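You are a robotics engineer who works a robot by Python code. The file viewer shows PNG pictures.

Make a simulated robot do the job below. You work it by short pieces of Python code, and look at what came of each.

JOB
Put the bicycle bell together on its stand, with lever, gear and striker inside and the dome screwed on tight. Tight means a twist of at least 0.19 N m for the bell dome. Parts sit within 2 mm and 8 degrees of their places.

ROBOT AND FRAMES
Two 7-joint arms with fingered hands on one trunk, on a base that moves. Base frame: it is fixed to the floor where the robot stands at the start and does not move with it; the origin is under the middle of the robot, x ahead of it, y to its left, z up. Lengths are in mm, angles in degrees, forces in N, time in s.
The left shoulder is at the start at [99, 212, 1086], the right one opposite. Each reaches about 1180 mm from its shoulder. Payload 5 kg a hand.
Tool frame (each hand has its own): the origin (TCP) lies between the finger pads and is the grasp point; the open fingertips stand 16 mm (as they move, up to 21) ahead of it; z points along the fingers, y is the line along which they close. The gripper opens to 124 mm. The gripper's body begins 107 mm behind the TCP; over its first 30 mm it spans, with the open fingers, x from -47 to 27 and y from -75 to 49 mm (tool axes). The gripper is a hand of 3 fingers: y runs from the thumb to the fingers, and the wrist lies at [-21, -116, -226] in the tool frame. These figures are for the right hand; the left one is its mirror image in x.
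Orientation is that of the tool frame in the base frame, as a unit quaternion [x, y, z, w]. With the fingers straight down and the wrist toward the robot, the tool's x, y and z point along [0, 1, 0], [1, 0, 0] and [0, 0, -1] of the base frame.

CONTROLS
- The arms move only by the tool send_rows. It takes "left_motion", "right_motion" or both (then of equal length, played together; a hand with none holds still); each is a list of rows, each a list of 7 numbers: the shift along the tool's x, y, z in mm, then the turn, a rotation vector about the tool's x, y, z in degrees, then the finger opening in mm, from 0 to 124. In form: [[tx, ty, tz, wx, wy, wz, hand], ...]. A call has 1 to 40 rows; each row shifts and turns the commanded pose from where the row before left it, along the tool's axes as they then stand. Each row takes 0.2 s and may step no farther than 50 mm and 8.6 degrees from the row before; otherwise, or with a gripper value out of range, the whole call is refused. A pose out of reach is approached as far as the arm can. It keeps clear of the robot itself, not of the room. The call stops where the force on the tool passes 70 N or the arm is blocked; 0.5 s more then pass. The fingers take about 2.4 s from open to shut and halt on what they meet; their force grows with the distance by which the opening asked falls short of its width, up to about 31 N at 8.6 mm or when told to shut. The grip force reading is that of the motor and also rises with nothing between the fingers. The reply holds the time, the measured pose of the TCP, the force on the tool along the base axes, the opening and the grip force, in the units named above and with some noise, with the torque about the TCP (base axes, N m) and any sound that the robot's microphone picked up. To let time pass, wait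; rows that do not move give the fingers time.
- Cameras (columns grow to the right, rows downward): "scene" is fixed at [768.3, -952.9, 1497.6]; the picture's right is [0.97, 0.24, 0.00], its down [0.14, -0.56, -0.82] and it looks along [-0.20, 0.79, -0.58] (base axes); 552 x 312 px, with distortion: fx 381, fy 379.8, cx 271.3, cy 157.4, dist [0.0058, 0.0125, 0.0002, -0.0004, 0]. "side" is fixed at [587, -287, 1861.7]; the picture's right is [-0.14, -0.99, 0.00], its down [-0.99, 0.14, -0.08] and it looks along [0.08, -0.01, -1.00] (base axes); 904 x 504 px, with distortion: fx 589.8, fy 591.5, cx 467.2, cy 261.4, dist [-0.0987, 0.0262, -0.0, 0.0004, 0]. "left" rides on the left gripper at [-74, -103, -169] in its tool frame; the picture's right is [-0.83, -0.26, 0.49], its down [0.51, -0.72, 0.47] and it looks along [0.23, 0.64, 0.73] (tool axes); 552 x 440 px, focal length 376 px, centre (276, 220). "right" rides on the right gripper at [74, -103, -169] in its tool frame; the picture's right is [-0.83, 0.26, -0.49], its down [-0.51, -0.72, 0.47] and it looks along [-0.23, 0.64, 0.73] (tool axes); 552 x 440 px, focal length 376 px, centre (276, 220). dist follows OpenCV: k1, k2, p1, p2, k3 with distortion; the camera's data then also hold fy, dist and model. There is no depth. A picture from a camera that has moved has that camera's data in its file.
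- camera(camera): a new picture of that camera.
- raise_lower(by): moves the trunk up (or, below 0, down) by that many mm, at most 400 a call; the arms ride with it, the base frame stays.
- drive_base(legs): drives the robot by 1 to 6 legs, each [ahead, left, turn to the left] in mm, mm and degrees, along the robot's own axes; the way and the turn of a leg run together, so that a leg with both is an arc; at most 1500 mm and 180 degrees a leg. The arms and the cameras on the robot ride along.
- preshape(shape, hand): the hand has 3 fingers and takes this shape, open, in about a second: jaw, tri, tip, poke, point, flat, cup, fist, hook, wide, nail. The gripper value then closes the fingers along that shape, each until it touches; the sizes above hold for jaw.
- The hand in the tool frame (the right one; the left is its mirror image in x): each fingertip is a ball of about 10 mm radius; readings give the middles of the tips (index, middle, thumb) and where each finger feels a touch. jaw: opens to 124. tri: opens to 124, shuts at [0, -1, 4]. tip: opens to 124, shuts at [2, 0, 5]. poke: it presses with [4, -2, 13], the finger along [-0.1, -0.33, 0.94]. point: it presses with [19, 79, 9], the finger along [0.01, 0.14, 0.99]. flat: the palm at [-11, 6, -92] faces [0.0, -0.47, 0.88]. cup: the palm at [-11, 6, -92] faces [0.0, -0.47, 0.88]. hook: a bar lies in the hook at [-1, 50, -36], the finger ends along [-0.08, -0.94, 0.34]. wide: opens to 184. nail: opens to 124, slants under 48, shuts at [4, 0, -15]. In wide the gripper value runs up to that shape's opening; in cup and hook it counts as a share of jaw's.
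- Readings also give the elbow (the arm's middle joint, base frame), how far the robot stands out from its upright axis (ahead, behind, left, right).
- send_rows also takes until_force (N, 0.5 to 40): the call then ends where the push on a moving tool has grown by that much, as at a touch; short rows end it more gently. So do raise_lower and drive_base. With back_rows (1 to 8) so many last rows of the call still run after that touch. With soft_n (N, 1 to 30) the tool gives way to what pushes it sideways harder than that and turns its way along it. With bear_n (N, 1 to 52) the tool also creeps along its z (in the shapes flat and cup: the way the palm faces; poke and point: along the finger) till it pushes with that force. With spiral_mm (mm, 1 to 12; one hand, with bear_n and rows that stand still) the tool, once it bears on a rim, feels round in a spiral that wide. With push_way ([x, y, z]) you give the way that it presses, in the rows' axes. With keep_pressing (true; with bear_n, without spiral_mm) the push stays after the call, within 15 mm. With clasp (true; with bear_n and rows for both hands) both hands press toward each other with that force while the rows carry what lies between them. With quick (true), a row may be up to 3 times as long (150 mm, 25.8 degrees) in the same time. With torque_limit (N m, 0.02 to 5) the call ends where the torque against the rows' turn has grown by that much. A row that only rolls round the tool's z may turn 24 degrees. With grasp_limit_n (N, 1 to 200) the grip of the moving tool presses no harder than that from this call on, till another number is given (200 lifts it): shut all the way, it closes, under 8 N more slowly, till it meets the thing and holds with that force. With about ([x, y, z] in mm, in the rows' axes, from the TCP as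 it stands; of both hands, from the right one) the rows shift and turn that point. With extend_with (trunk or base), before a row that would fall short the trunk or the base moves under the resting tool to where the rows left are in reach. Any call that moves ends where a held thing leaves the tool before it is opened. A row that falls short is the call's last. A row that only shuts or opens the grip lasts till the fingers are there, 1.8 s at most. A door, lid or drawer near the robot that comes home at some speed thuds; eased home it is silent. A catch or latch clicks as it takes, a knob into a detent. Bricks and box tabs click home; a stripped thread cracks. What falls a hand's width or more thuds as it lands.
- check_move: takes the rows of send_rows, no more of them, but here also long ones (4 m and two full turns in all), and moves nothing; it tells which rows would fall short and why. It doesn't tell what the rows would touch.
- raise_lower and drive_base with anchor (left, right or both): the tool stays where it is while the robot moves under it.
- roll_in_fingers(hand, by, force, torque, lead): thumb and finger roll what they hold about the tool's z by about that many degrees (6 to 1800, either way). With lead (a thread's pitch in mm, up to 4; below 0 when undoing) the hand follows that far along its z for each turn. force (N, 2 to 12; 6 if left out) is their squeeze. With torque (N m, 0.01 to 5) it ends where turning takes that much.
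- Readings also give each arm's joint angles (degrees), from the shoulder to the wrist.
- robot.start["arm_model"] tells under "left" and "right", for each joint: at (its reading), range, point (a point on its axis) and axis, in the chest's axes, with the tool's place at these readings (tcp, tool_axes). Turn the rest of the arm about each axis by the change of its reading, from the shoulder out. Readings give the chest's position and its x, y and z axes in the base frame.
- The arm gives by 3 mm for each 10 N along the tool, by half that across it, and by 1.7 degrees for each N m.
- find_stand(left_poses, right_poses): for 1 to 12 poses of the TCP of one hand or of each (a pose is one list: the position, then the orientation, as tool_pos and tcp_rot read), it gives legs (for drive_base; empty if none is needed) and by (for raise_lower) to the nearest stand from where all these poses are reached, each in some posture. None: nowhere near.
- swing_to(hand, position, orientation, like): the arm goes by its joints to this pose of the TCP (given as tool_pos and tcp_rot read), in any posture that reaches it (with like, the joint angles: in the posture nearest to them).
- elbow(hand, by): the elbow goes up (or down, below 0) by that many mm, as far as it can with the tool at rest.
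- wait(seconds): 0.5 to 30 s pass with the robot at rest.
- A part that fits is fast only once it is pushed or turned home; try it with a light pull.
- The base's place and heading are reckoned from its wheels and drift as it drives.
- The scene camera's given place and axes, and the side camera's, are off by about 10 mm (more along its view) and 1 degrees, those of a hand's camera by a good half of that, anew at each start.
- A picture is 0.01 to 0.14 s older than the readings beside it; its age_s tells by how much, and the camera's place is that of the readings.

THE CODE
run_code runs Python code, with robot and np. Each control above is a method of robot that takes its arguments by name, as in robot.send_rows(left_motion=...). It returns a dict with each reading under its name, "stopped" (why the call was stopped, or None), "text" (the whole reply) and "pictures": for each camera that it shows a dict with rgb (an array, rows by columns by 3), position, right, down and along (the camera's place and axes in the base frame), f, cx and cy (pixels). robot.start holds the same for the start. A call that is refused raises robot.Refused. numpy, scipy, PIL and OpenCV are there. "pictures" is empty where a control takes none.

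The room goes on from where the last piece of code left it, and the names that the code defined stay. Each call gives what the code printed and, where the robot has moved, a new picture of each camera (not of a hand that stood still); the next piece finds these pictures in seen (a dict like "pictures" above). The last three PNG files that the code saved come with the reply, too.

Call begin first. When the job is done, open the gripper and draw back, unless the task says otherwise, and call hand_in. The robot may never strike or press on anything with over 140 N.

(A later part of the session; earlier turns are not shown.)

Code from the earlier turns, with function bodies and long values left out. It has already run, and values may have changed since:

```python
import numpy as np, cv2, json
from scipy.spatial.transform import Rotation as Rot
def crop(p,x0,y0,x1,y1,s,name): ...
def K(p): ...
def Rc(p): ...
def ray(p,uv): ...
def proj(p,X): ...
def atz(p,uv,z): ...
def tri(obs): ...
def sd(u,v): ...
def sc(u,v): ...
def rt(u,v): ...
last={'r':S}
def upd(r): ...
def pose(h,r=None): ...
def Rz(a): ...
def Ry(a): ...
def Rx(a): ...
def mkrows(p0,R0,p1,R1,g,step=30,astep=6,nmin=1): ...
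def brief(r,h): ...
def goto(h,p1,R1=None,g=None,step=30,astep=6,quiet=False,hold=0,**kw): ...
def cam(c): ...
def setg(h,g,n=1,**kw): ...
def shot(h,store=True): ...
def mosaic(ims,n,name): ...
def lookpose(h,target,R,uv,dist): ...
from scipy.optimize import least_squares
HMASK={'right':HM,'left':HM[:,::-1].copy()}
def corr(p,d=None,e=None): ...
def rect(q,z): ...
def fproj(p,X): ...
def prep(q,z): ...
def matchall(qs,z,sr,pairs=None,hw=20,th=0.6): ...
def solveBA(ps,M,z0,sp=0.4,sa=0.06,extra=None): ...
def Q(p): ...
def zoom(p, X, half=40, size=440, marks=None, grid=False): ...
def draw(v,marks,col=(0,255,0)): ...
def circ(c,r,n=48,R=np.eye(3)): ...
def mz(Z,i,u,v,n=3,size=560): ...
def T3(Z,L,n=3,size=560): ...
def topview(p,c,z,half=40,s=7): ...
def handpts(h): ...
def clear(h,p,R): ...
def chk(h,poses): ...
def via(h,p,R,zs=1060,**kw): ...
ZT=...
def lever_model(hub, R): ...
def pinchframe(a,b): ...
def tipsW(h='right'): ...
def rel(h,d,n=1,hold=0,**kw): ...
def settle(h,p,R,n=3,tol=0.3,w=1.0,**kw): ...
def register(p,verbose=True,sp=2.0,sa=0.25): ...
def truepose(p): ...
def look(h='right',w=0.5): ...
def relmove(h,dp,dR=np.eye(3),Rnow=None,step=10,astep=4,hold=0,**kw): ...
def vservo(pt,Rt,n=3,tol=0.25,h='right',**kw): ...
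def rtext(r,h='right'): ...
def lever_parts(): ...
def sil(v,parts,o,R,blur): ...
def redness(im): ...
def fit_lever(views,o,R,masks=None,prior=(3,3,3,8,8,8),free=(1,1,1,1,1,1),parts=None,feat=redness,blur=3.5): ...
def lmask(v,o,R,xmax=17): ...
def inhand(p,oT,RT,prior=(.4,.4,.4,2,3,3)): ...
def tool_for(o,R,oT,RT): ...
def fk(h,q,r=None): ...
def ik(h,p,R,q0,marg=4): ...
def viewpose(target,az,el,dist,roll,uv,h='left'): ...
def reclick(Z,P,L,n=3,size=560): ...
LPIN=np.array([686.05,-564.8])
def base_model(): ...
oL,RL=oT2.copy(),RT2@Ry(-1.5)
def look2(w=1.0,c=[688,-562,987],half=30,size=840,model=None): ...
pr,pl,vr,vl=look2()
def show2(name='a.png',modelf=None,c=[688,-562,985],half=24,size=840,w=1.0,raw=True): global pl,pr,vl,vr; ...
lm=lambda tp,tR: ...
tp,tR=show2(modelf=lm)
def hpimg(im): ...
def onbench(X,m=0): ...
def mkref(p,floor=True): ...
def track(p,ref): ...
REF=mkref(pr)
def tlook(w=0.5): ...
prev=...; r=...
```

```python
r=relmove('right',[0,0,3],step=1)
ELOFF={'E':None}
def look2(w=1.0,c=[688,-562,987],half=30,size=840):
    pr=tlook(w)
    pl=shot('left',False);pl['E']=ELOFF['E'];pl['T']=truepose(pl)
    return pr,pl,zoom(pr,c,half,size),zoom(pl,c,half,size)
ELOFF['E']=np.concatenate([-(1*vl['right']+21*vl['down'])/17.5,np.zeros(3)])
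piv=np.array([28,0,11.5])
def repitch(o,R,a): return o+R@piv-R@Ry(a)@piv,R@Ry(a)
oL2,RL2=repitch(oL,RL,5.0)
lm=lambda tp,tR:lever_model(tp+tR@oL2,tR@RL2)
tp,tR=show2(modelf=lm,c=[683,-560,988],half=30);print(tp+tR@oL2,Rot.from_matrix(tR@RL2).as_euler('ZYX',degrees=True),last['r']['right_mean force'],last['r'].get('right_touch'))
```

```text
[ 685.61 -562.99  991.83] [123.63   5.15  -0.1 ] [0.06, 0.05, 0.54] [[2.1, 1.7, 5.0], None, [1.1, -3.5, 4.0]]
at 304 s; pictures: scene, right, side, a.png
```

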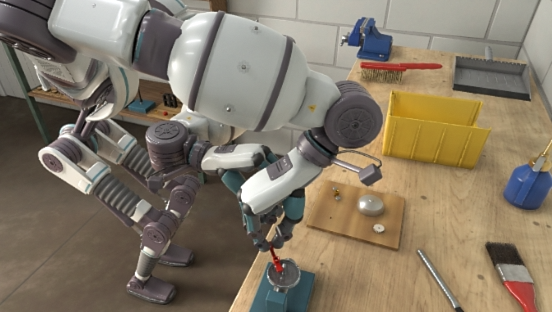

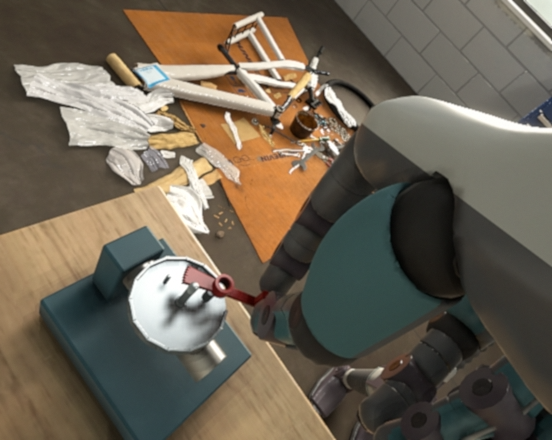

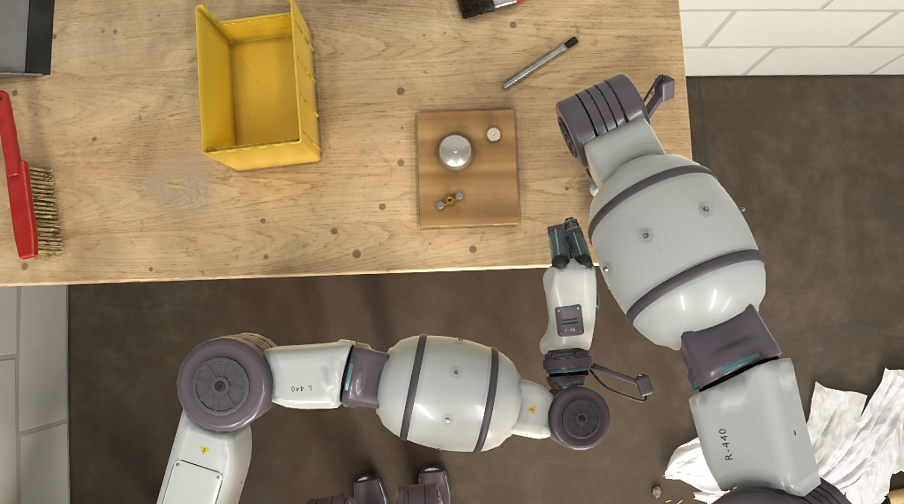

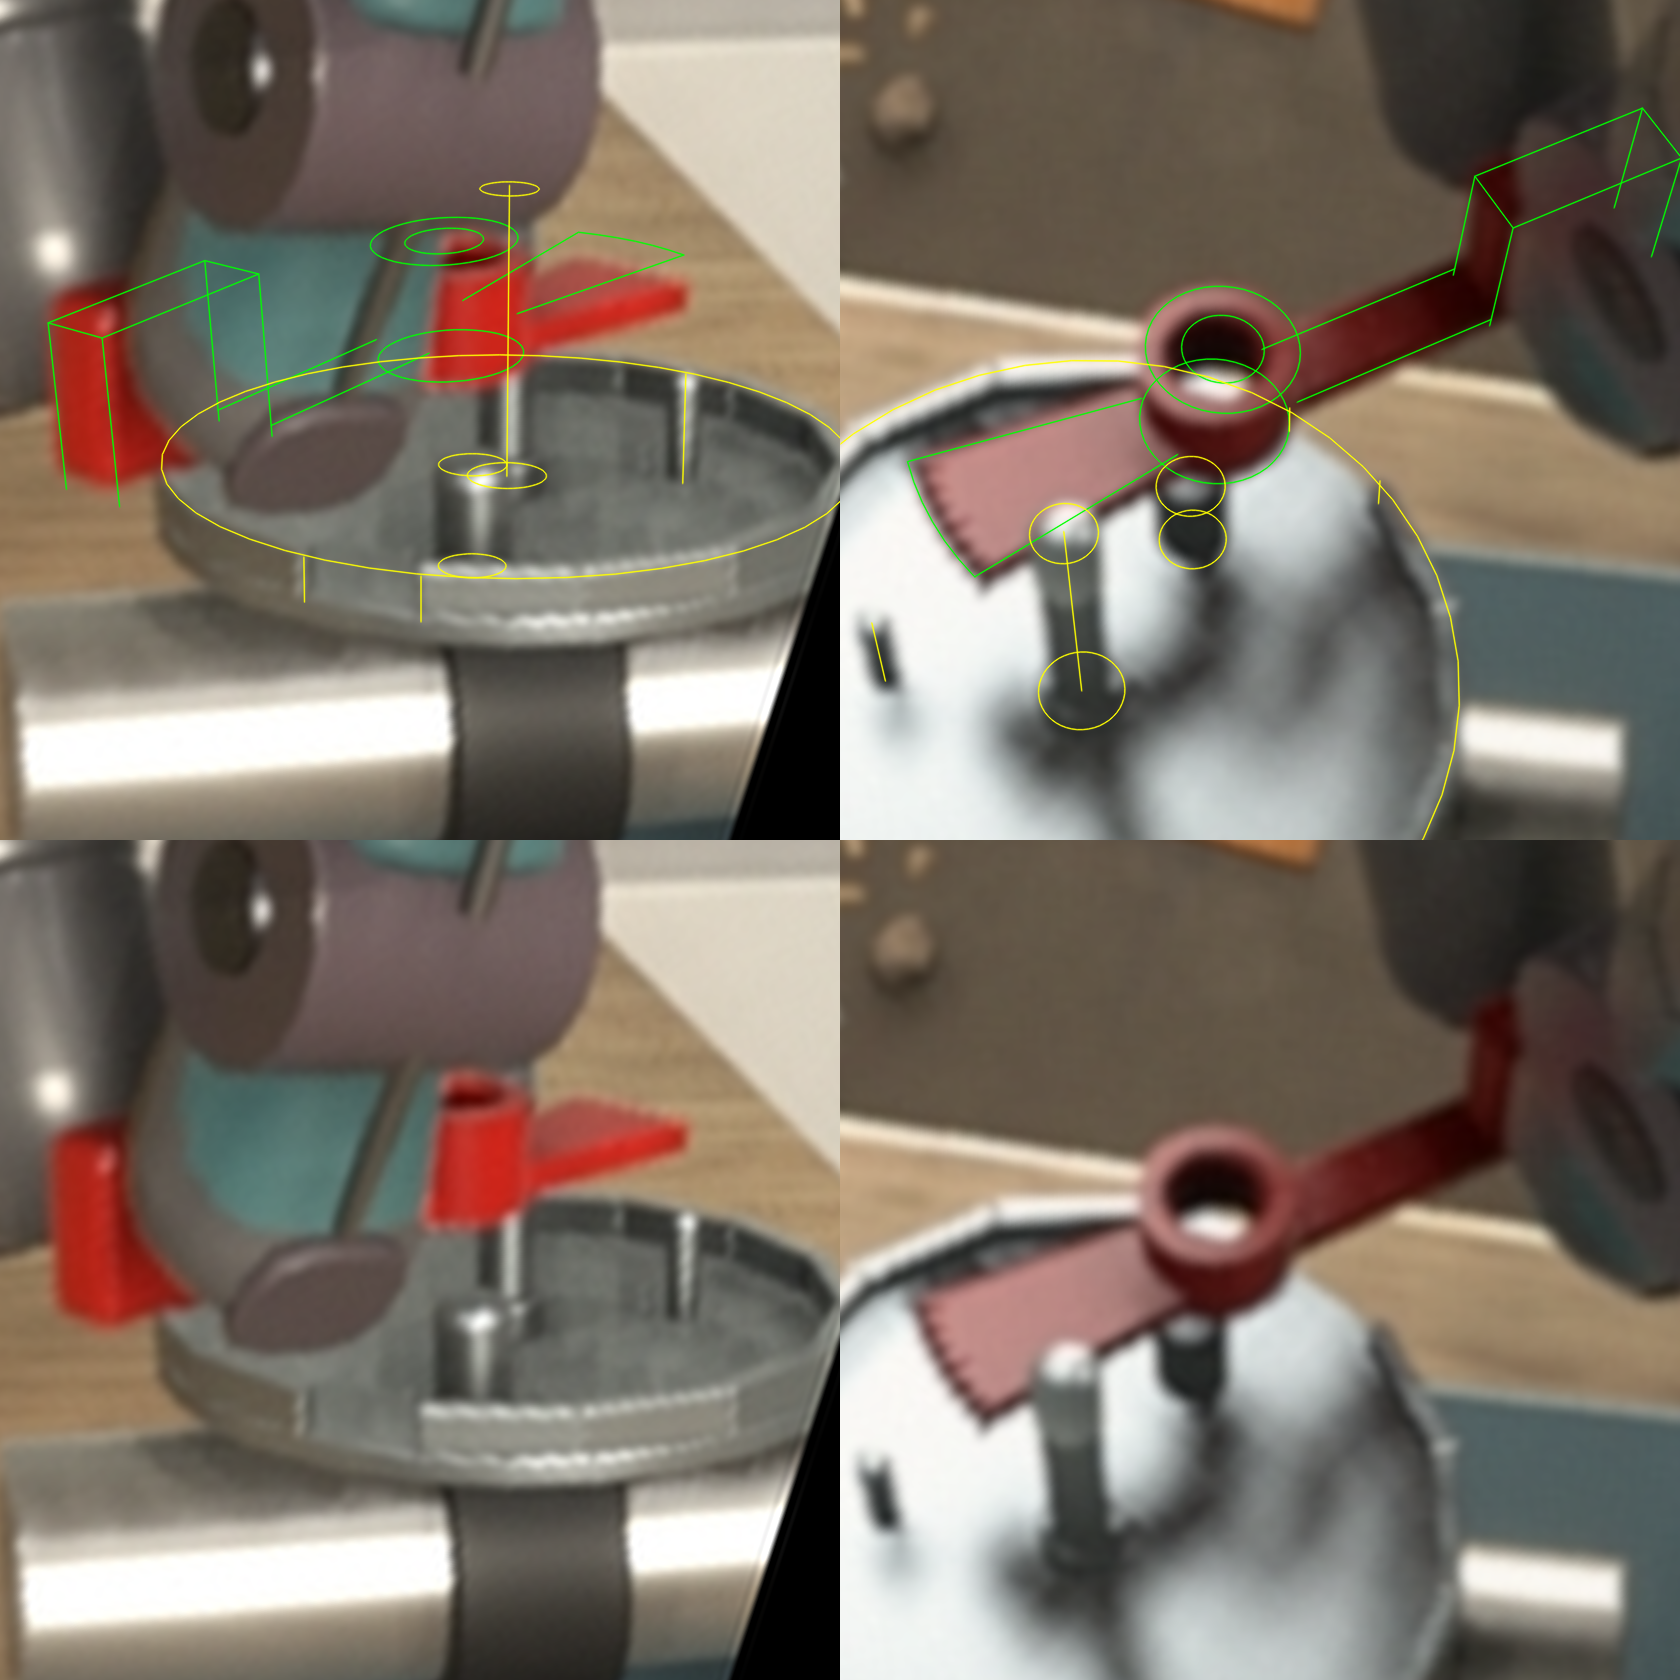

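```python
def fitpts(obs,o,R,prior=(3,3,3,3,5,5)):
    def un(x): return o+R@x[:3],R@Rot.from_rotvec(x[3:],degrees=True).as_matrix()
    def f(x):
        oo,RR=un(x);return np.concatenate([(fproj(v,oo+RR@np.array(P,float))[0]-uv)/4 for v,P,uv in obs]+[x/np.array(prior)])
    s=least_squares(f,np.zeros(6));print('res px',(s.fun[:-6]*4).round(0));return un(s.x)
obs=[(vl,[0,0,8.7],(459,255)),(vl,[-21.2,5.09,2.3],(688,287)),(vl,[-21.2,-5.09,2.3],(580,259)),(vl,[35,2.5,13],(108,310)),(vl,[35,-2.5,13],(53,297)),(vl,[35,2.5,1.5],(117,487)),
     (vr,[0,0,8.7],(377,349)),(vr,[-21.2,5.09,2.3],(79,463)),(vr,[-21.2,-5.09,2.3],(143,577))]
oW,RW=fitpts(obs,tp+tR@oL,tR@RL);print(oW,Rot.from_matrix(RW).as_euler('ZYX',degrees=True))
oL,RL=tR.T@(oW-tp),tR.T@RW
lm=lambda tp,tR:lever_model(tp+tR@oL,tR@RL)
def partpos(p,o): return p['T'][0]+p['T'][1]@o
def servo(o,target,tol=0.45,n=5,ztol=0.7,gain=0.8,p=None):
    p=p or tlook(1.0)
    for i in range(n+1):
        d=np.array(target)-partpos(p,o);print('   at',partpos(p,o),'err',d,'F',last['r']['right_mean force'])
        if i==n or (np.linalg.norm(d[:2])<tol and abs(d[2])<ztol):break
        m=d*gain if np.linalg.norm(d)<1.5 else d
        if abs(d[2])<ztol*0.6: m[2]=0
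        r=relmove('right',m,Rnow=p['T'][1],step=1)
        if r['stopped']:print(r['stopped']);break
        p=tlook(1.0)
    return p
dR=Rz(124)@Ry(-0.7)@RW.T
r=relmove('right',np.array([*LPIN,986.5])-(tp+dR@tR@oL),dR,tR,step=1)
p=servo(oL,[*LPIN,985.5]);p=servo(oL,[*LPIN,984.0],p=p,tol=.35)
tp,tR=show2(modelf=lm,c=[686,-562,985],half=24,w=0.5);print(tp+tR@oL,Rot.from_matrix(tR@RL).as_euler('ZYX',degrees=True))
```

```text
res px [-8. -2. -1.  1.  1.  4.  1.  2.  2. -0. -1. -1.  3. -6. -6.  2. -4.  1.]
[ 684.46 -562.69  991.1 ] [123.52   1.02  -0.64]
   at [ 685.24 -565.81  987.02] err [ 0.81  1.01 -1.52] F [-0.13, 0.05, 0.28]
   at [ 686.03 -564.52  984.89] err [ 0.02 -0.28  0.61] F [-0.43, 0.46, 0.1]
   at [ 686.03 -564.52  984.89] err [ 0.02 -0.28 -0.89] F [-0.43, 0.46, 0.1]
   at [ 686.03 -564.57  983.74] err [ 0.02 -0.23  0.26] F [-0.02, -0.25, -0.22]
[ 686.02 -564.57  983.85] [124.03  -0.8   -0.23]
at 311 s; pictures: scene, right, side, a.png
```

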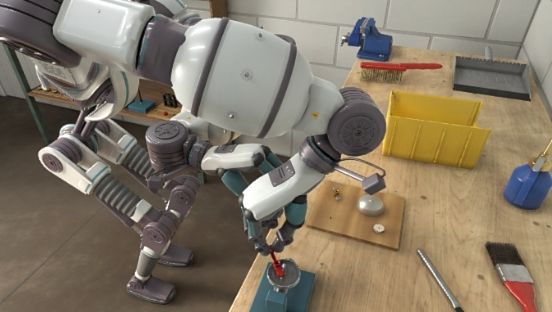

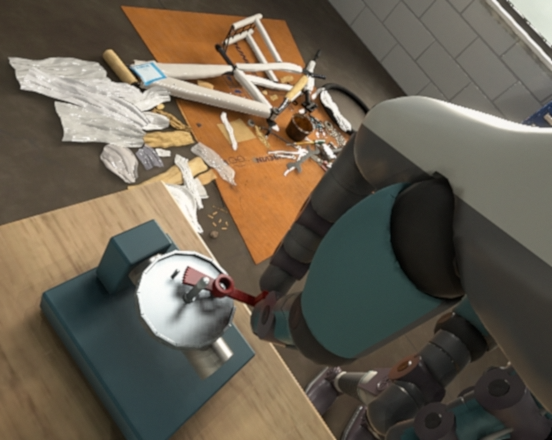

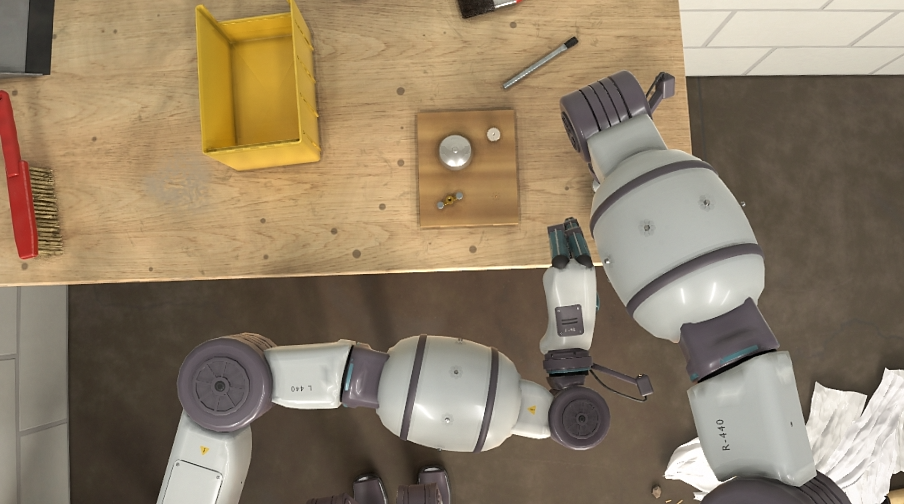

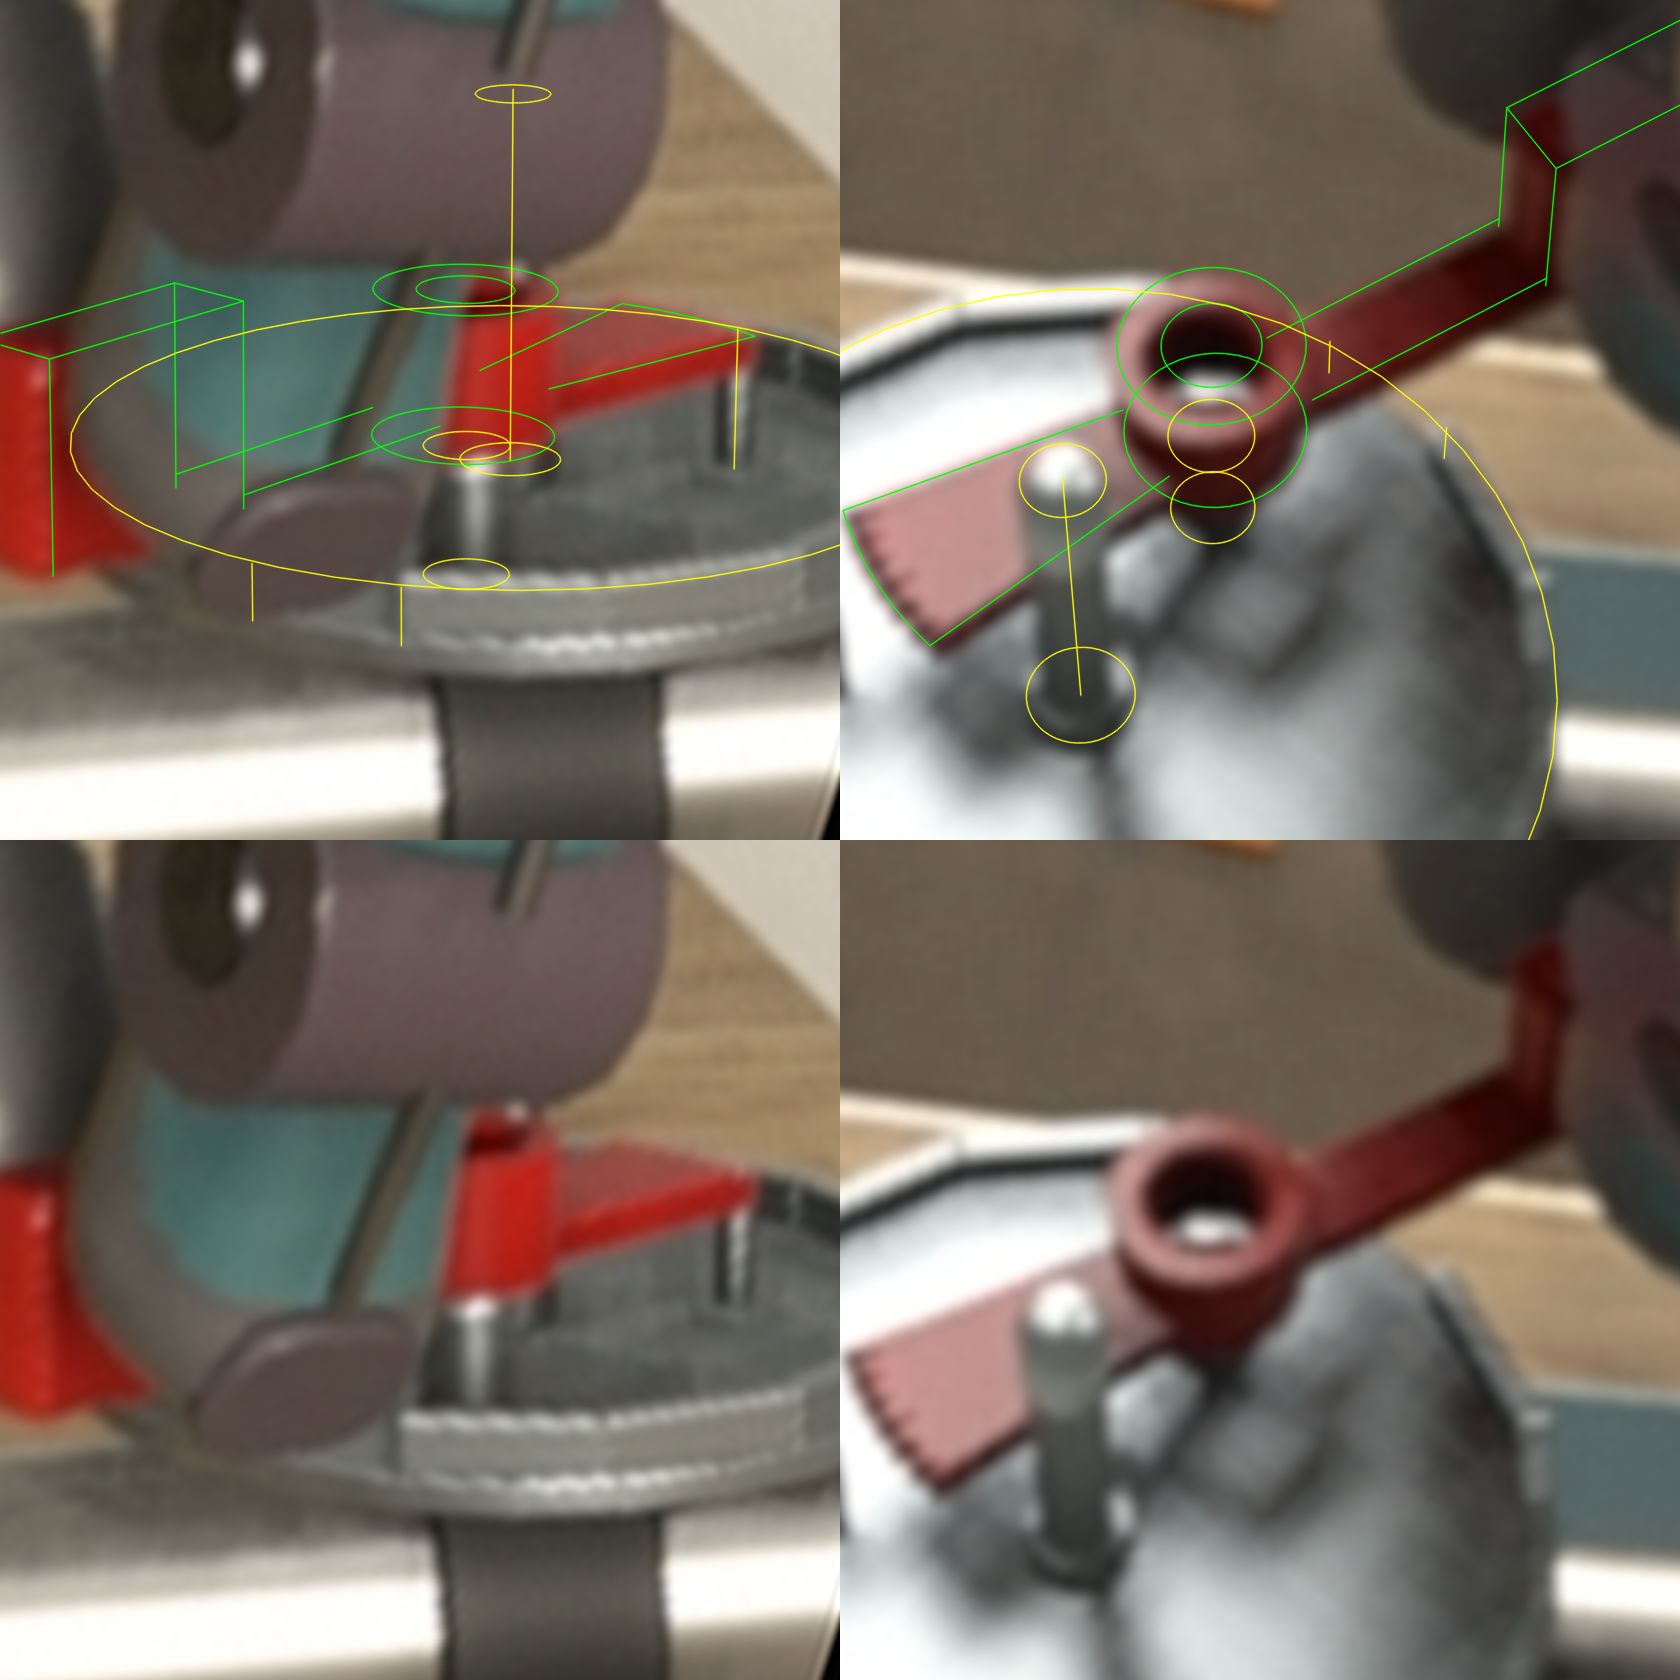

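```python
p=pr
for z in (982.8,981.5,980):
    p=servo(oL,[*(LPIN+[-0.15,0]),z],p=p,tol=.5,n=3)
tp,tR=show2(modelf=lm,c=[686,-562,982],half=24,w=0.5);print(tp+tR@oL,Rot.from_matrix(tR@RL).as_euler('ZYX',degrees=True),last['r'].get('right_touch'))
```

```text
at [ 686.02 -564.57  983.85] err [-0.12 -0.23 -1.05] F [-0.28, -0.07, -0.05]
   at [ 686.25 -565.46  982.87] err [-0.35  0.66 -0.07] F [-0.06, -0.01, 0.34]
   at [ 685.9  -564.58  982.94] err [-0.   -0.22 -0.14] F [-0.57, 0.07, 0.15]
   at [ 685.9  -564.58  982.94] err [-0.   -0.22 -1.44] F [-0.57, 0.07, 0.15]
   at [ 685.89 -564.59  982.98] err [ 0.01 -0.21 -1.48] F [-0.28, -0.02, -0.03]
   at [ 686.14 -565.24  981.54] err [-0.24  0.44 -0.04] F [-1.56, 1.1, 1.04]
   at [ 686.22 -564.7   981.18] err [-0.32 -0.1   0.32] F [-0.33, -0.46, 0.55]
   at [ 686.22 -564.7   981.18] err [-0.32 -0.1  -1.18] F [-0.33, -0.46, 0.55]
   at [ 686.16 -564.64  980.39] err [-0.26 -0.16 -0.39] F [-0.39, 0.01, 1.0]
[ 686.17 -564.57  980.43] [124.03  -0.78  -0.23] [[3.4, 2.0, 5.1], None, [1.1, -3.7, 3.9]]
at 323 s; pictures: scene, right, side, a.png
```

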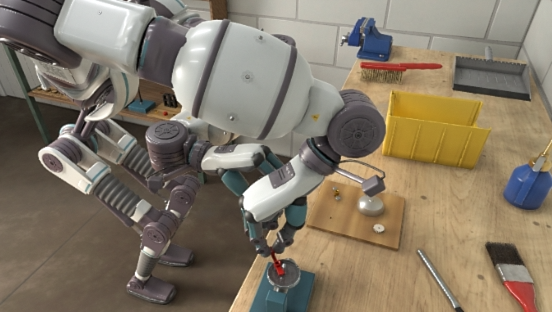

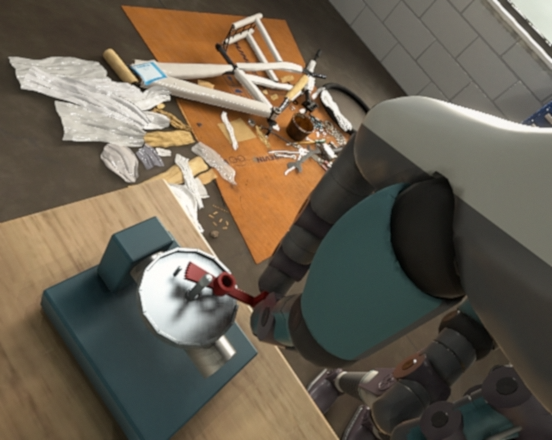

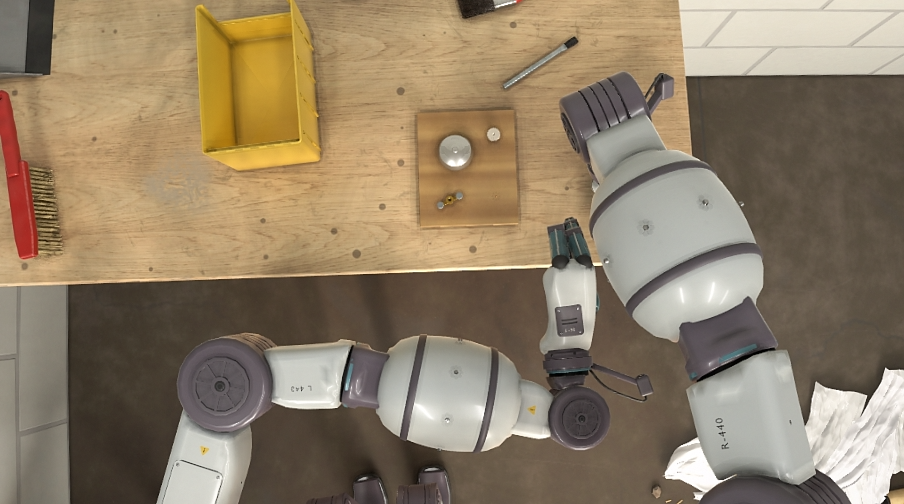

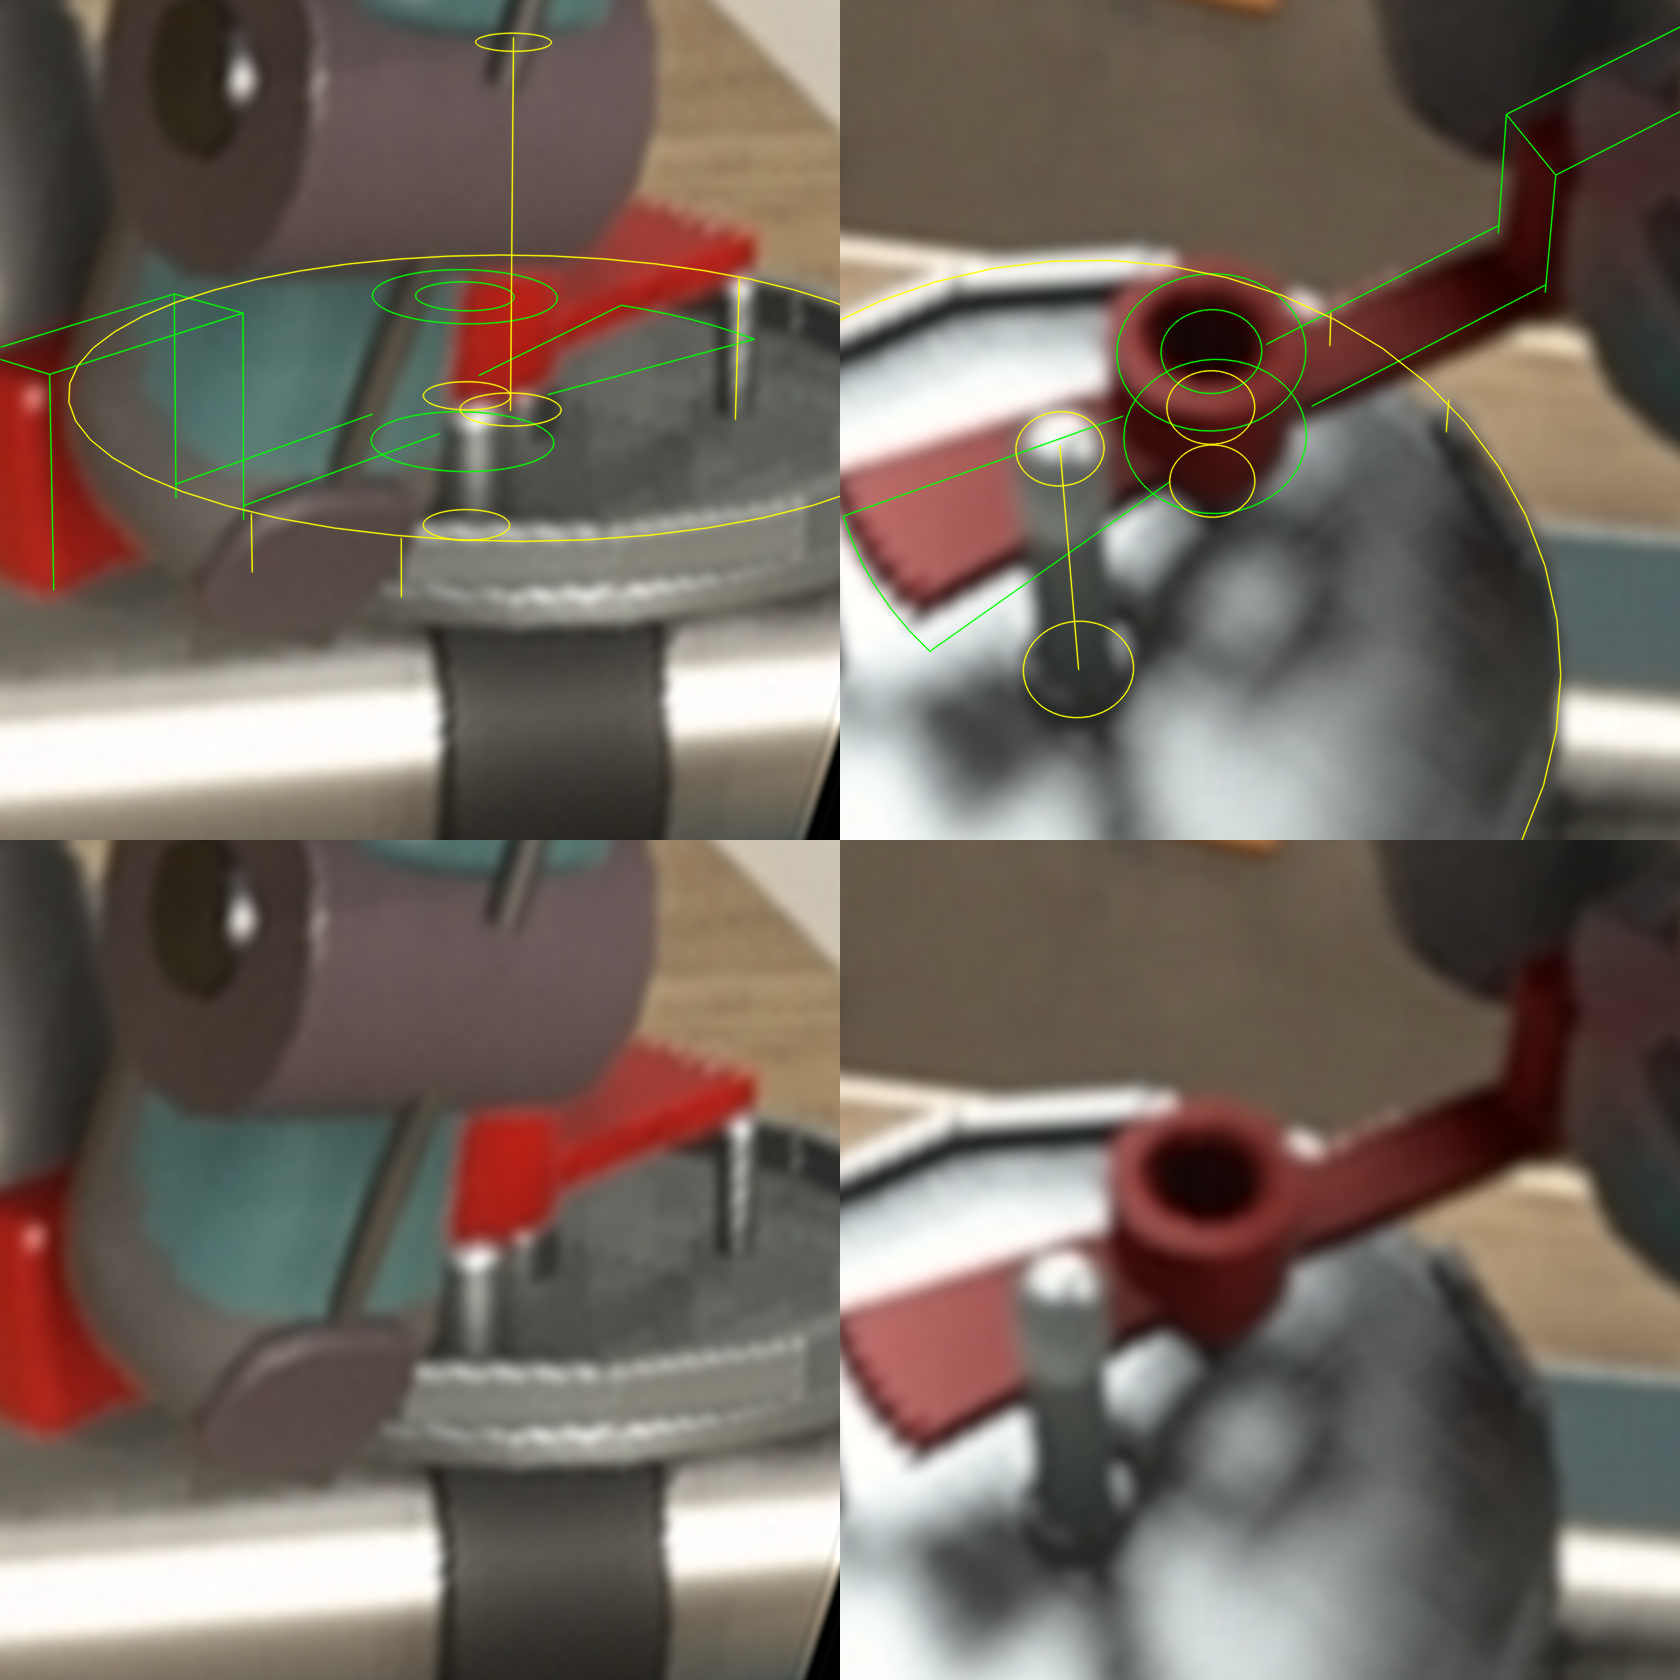

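```python
obs=[(vl,[-21.2,5.09,2.3],(756,238)),(vl,[-21.2,-5.09,2.3],(637,201)),(vl,[35,2.5,1.5],(55,597)),(vl,[35,2.5,13],(42,385)),
     (vr,[0,0,8.3],(363,333)),(vr,[-21.2,-5.09,2.3],(77,605))]
oW,RW=fitpts(obs,tp+tR@oL+[0,0,3],tR@RL@Ry(6));print(oW,Rot.from_matrix(RW).as_euler('ZYX',degrees=True),'offset in lever axes',Rz(124).T@(oW-[*LPIN,983.2]))
# sharper pictures by averaging several frames
def avgshot(h,n=6):
    P=[robot.camera(camera=h)['pictures'][h]['rgb'].astype(np.float32) for i in range(n)]
    return np.clip(np.mean(P,0)+.5,0,255).astype(np.uint8)
a=dict(pl);a['rgb']=avgshot('left');b=dict(pr);b['rgb']=avgshot('right')
va=zoom(a,[*LPIN,984],11,800);vb=zoom(b,[*LPIN,984],11,800)
for v in(va,vb):
    v['raw']=np.clip(255*(v['raw']/255.)**0.6,0,255).astype(np.uint8);v['rgb']=v['raw'].copy();draw(v,lever_model(oW,RW)+[circ(oW,2.8,R=RW)]);draw(v,base_model(),(255,255,0))
mosaic([va['rgb'],vb['rgb'],va['raw'],vb['raw']],2,'a.png')
```

```text
res px [  4.   2. -10.   1.   3.  -4.  -2.   4.   6.  -5. -10.   2.]
[ 687.59 -565.3   983.96] [123.35   6.27  -2.39] offset in lever axes [-1.28 -0.99  0.76]
at 323 s; pictures: a.png
```

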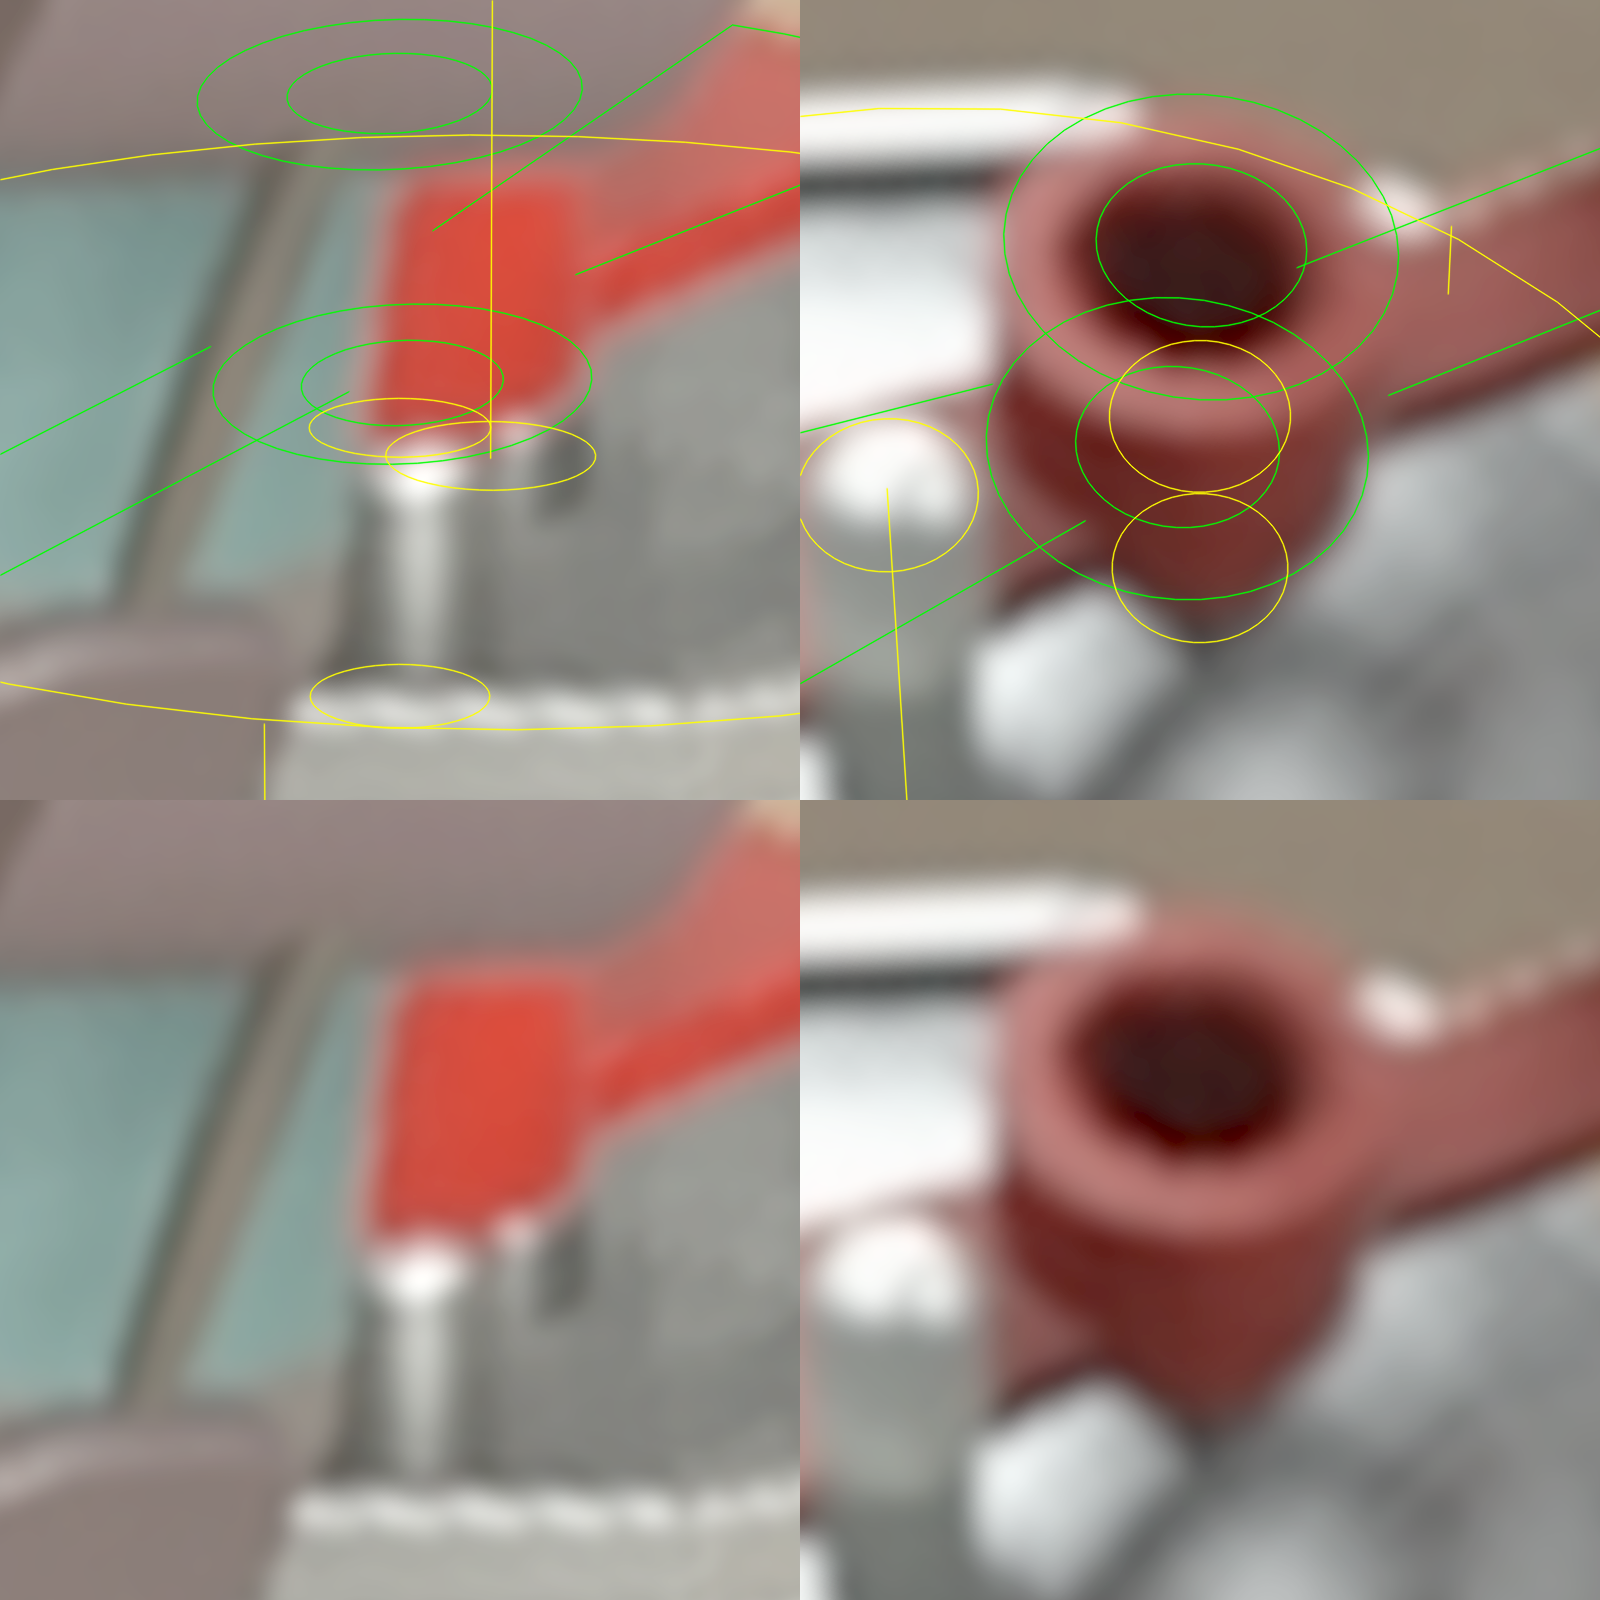

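```python
def lever_state():
    global pr,pl,vr,vl
    pr,pl,vr,vl=look2(1.0,[686,-562,982],24,840)
    tp,tR=pr['T'];rd=redness(vl['raw']);m=rd[:,600:]>0.6
    cols=np.where(m.sum(0)>8)[0];u=cols.max()-8;vv=np.where(m[:,u])[0].mean()
    ex=fproj(vl,tp+tR@oL+tR@RL@[-21.2,5.09,1.4])[0]
    up=(ex[1]-vv)/17.5
    print('hand-hub',tp+tR@oL,'rack up %.2f mm, u diff %.2f'%(up,(u+608-ex[0])/17.5),'F',last['r']['right_mean force'])
    return up
lever_state()
for d in ([-0.5,0,1.0],[-0.6,0.1,0],[-0.6,0.1,0]):
    r=relmove('right',d,Rnow=pr['T'][1],step=0.5)
    if r['stopped']:print(r['stopped'])
    if lever_state()<1.5:break
tp,tR=pr['T']
for v in(vr,vl): draw(v,lm(tp,tR));draw(v,base_model(),(255,255,0))
mosaic([vl['rgb'],vr['rgb']],2,'a.png')
```

```text
hand-hub [ 686.16 -564.58  980.44] rack up 5.70 mm, u diff -0.19 F [-0.37, 0.65, 0.45]
hand-hub [ 685.1  -564.77  980.63] rack up 4.26 mm, u diff -0.03 F [-0.63, -0.13, 0.17]
hand-hub [ 685.1  -564.79  980.59] rack up 4.30 mm, u diff -0.11 F [-0.34, 0.01, 0.22]
hand-hub [ 685.07 -564.78  981.55] rack up 2.19 mm, u diff -0.19 F [0.09, 0.06, -0.06]
at 330 s; pictures: scene, side, a.png
```

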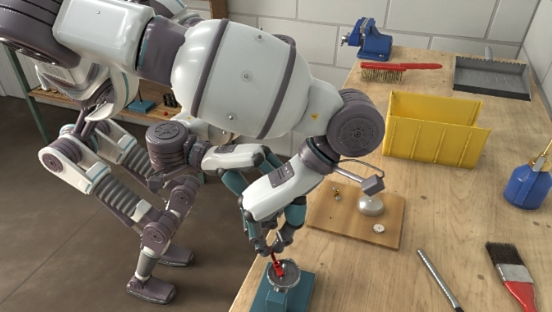

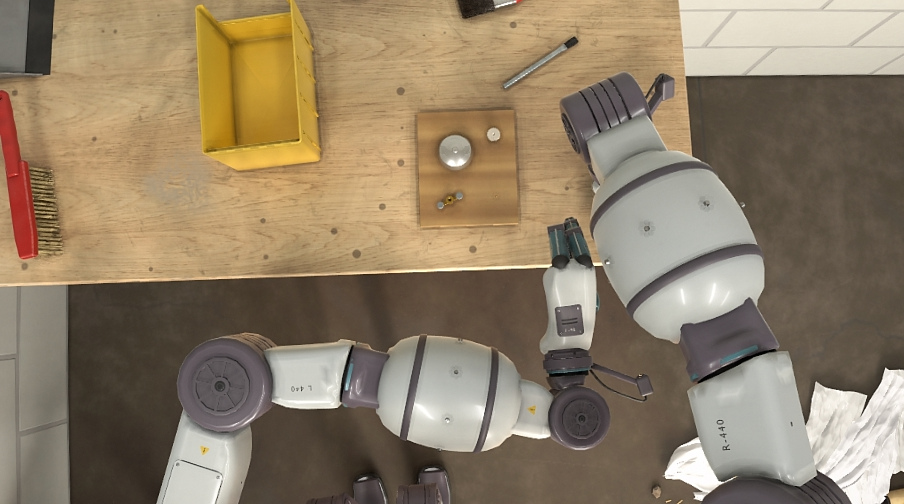

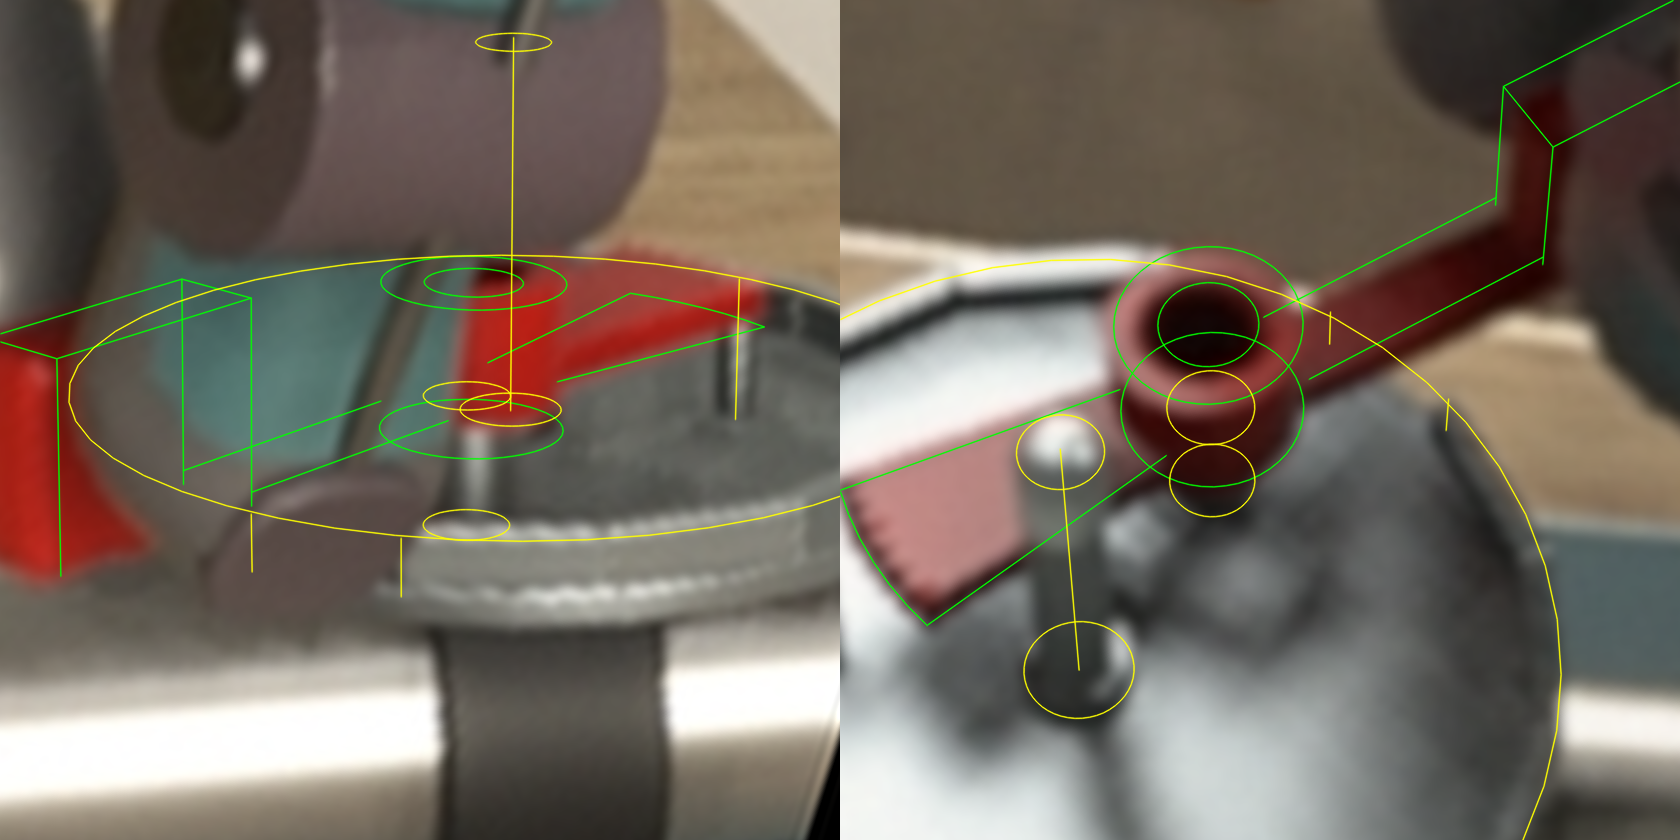

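```python
for d in ([-0.5,0.2,0],[0,0,-1.0],[0,0,-1.0]):
    r=relmove('right',d,Rnow=pr['T'][1],step=0.5)
    if r['stopped']:print(r['stopped'])
    lever_state()
def fin():
    tp,tR=pr['T']
    for v in(vr,vl): draw(v,lm(tp,tR));draw(v,base_model(),(255,255,0))
    mosaic([vl['rgb'],vr['rgb']],2,'a.png')
fin()
```

```text
hand-hub [ 683.95 -564.07  980.44] rack up 2.12 mm, u diff 0.11 F [0.03, -0.78, -0.42]
hand-hub [ 683.96 -564.06  980.46] rack up 2.12 mm, u diff 0.12 F [0.33, -0.82, 0.0]
hand-hub [ 684.17 -565.04  978.49] rack up 1.70 mm, u diff -0.40 F [-0.03, 0.17, -0.1]
at 337 s; pictures: scene, right, side, a.png
```

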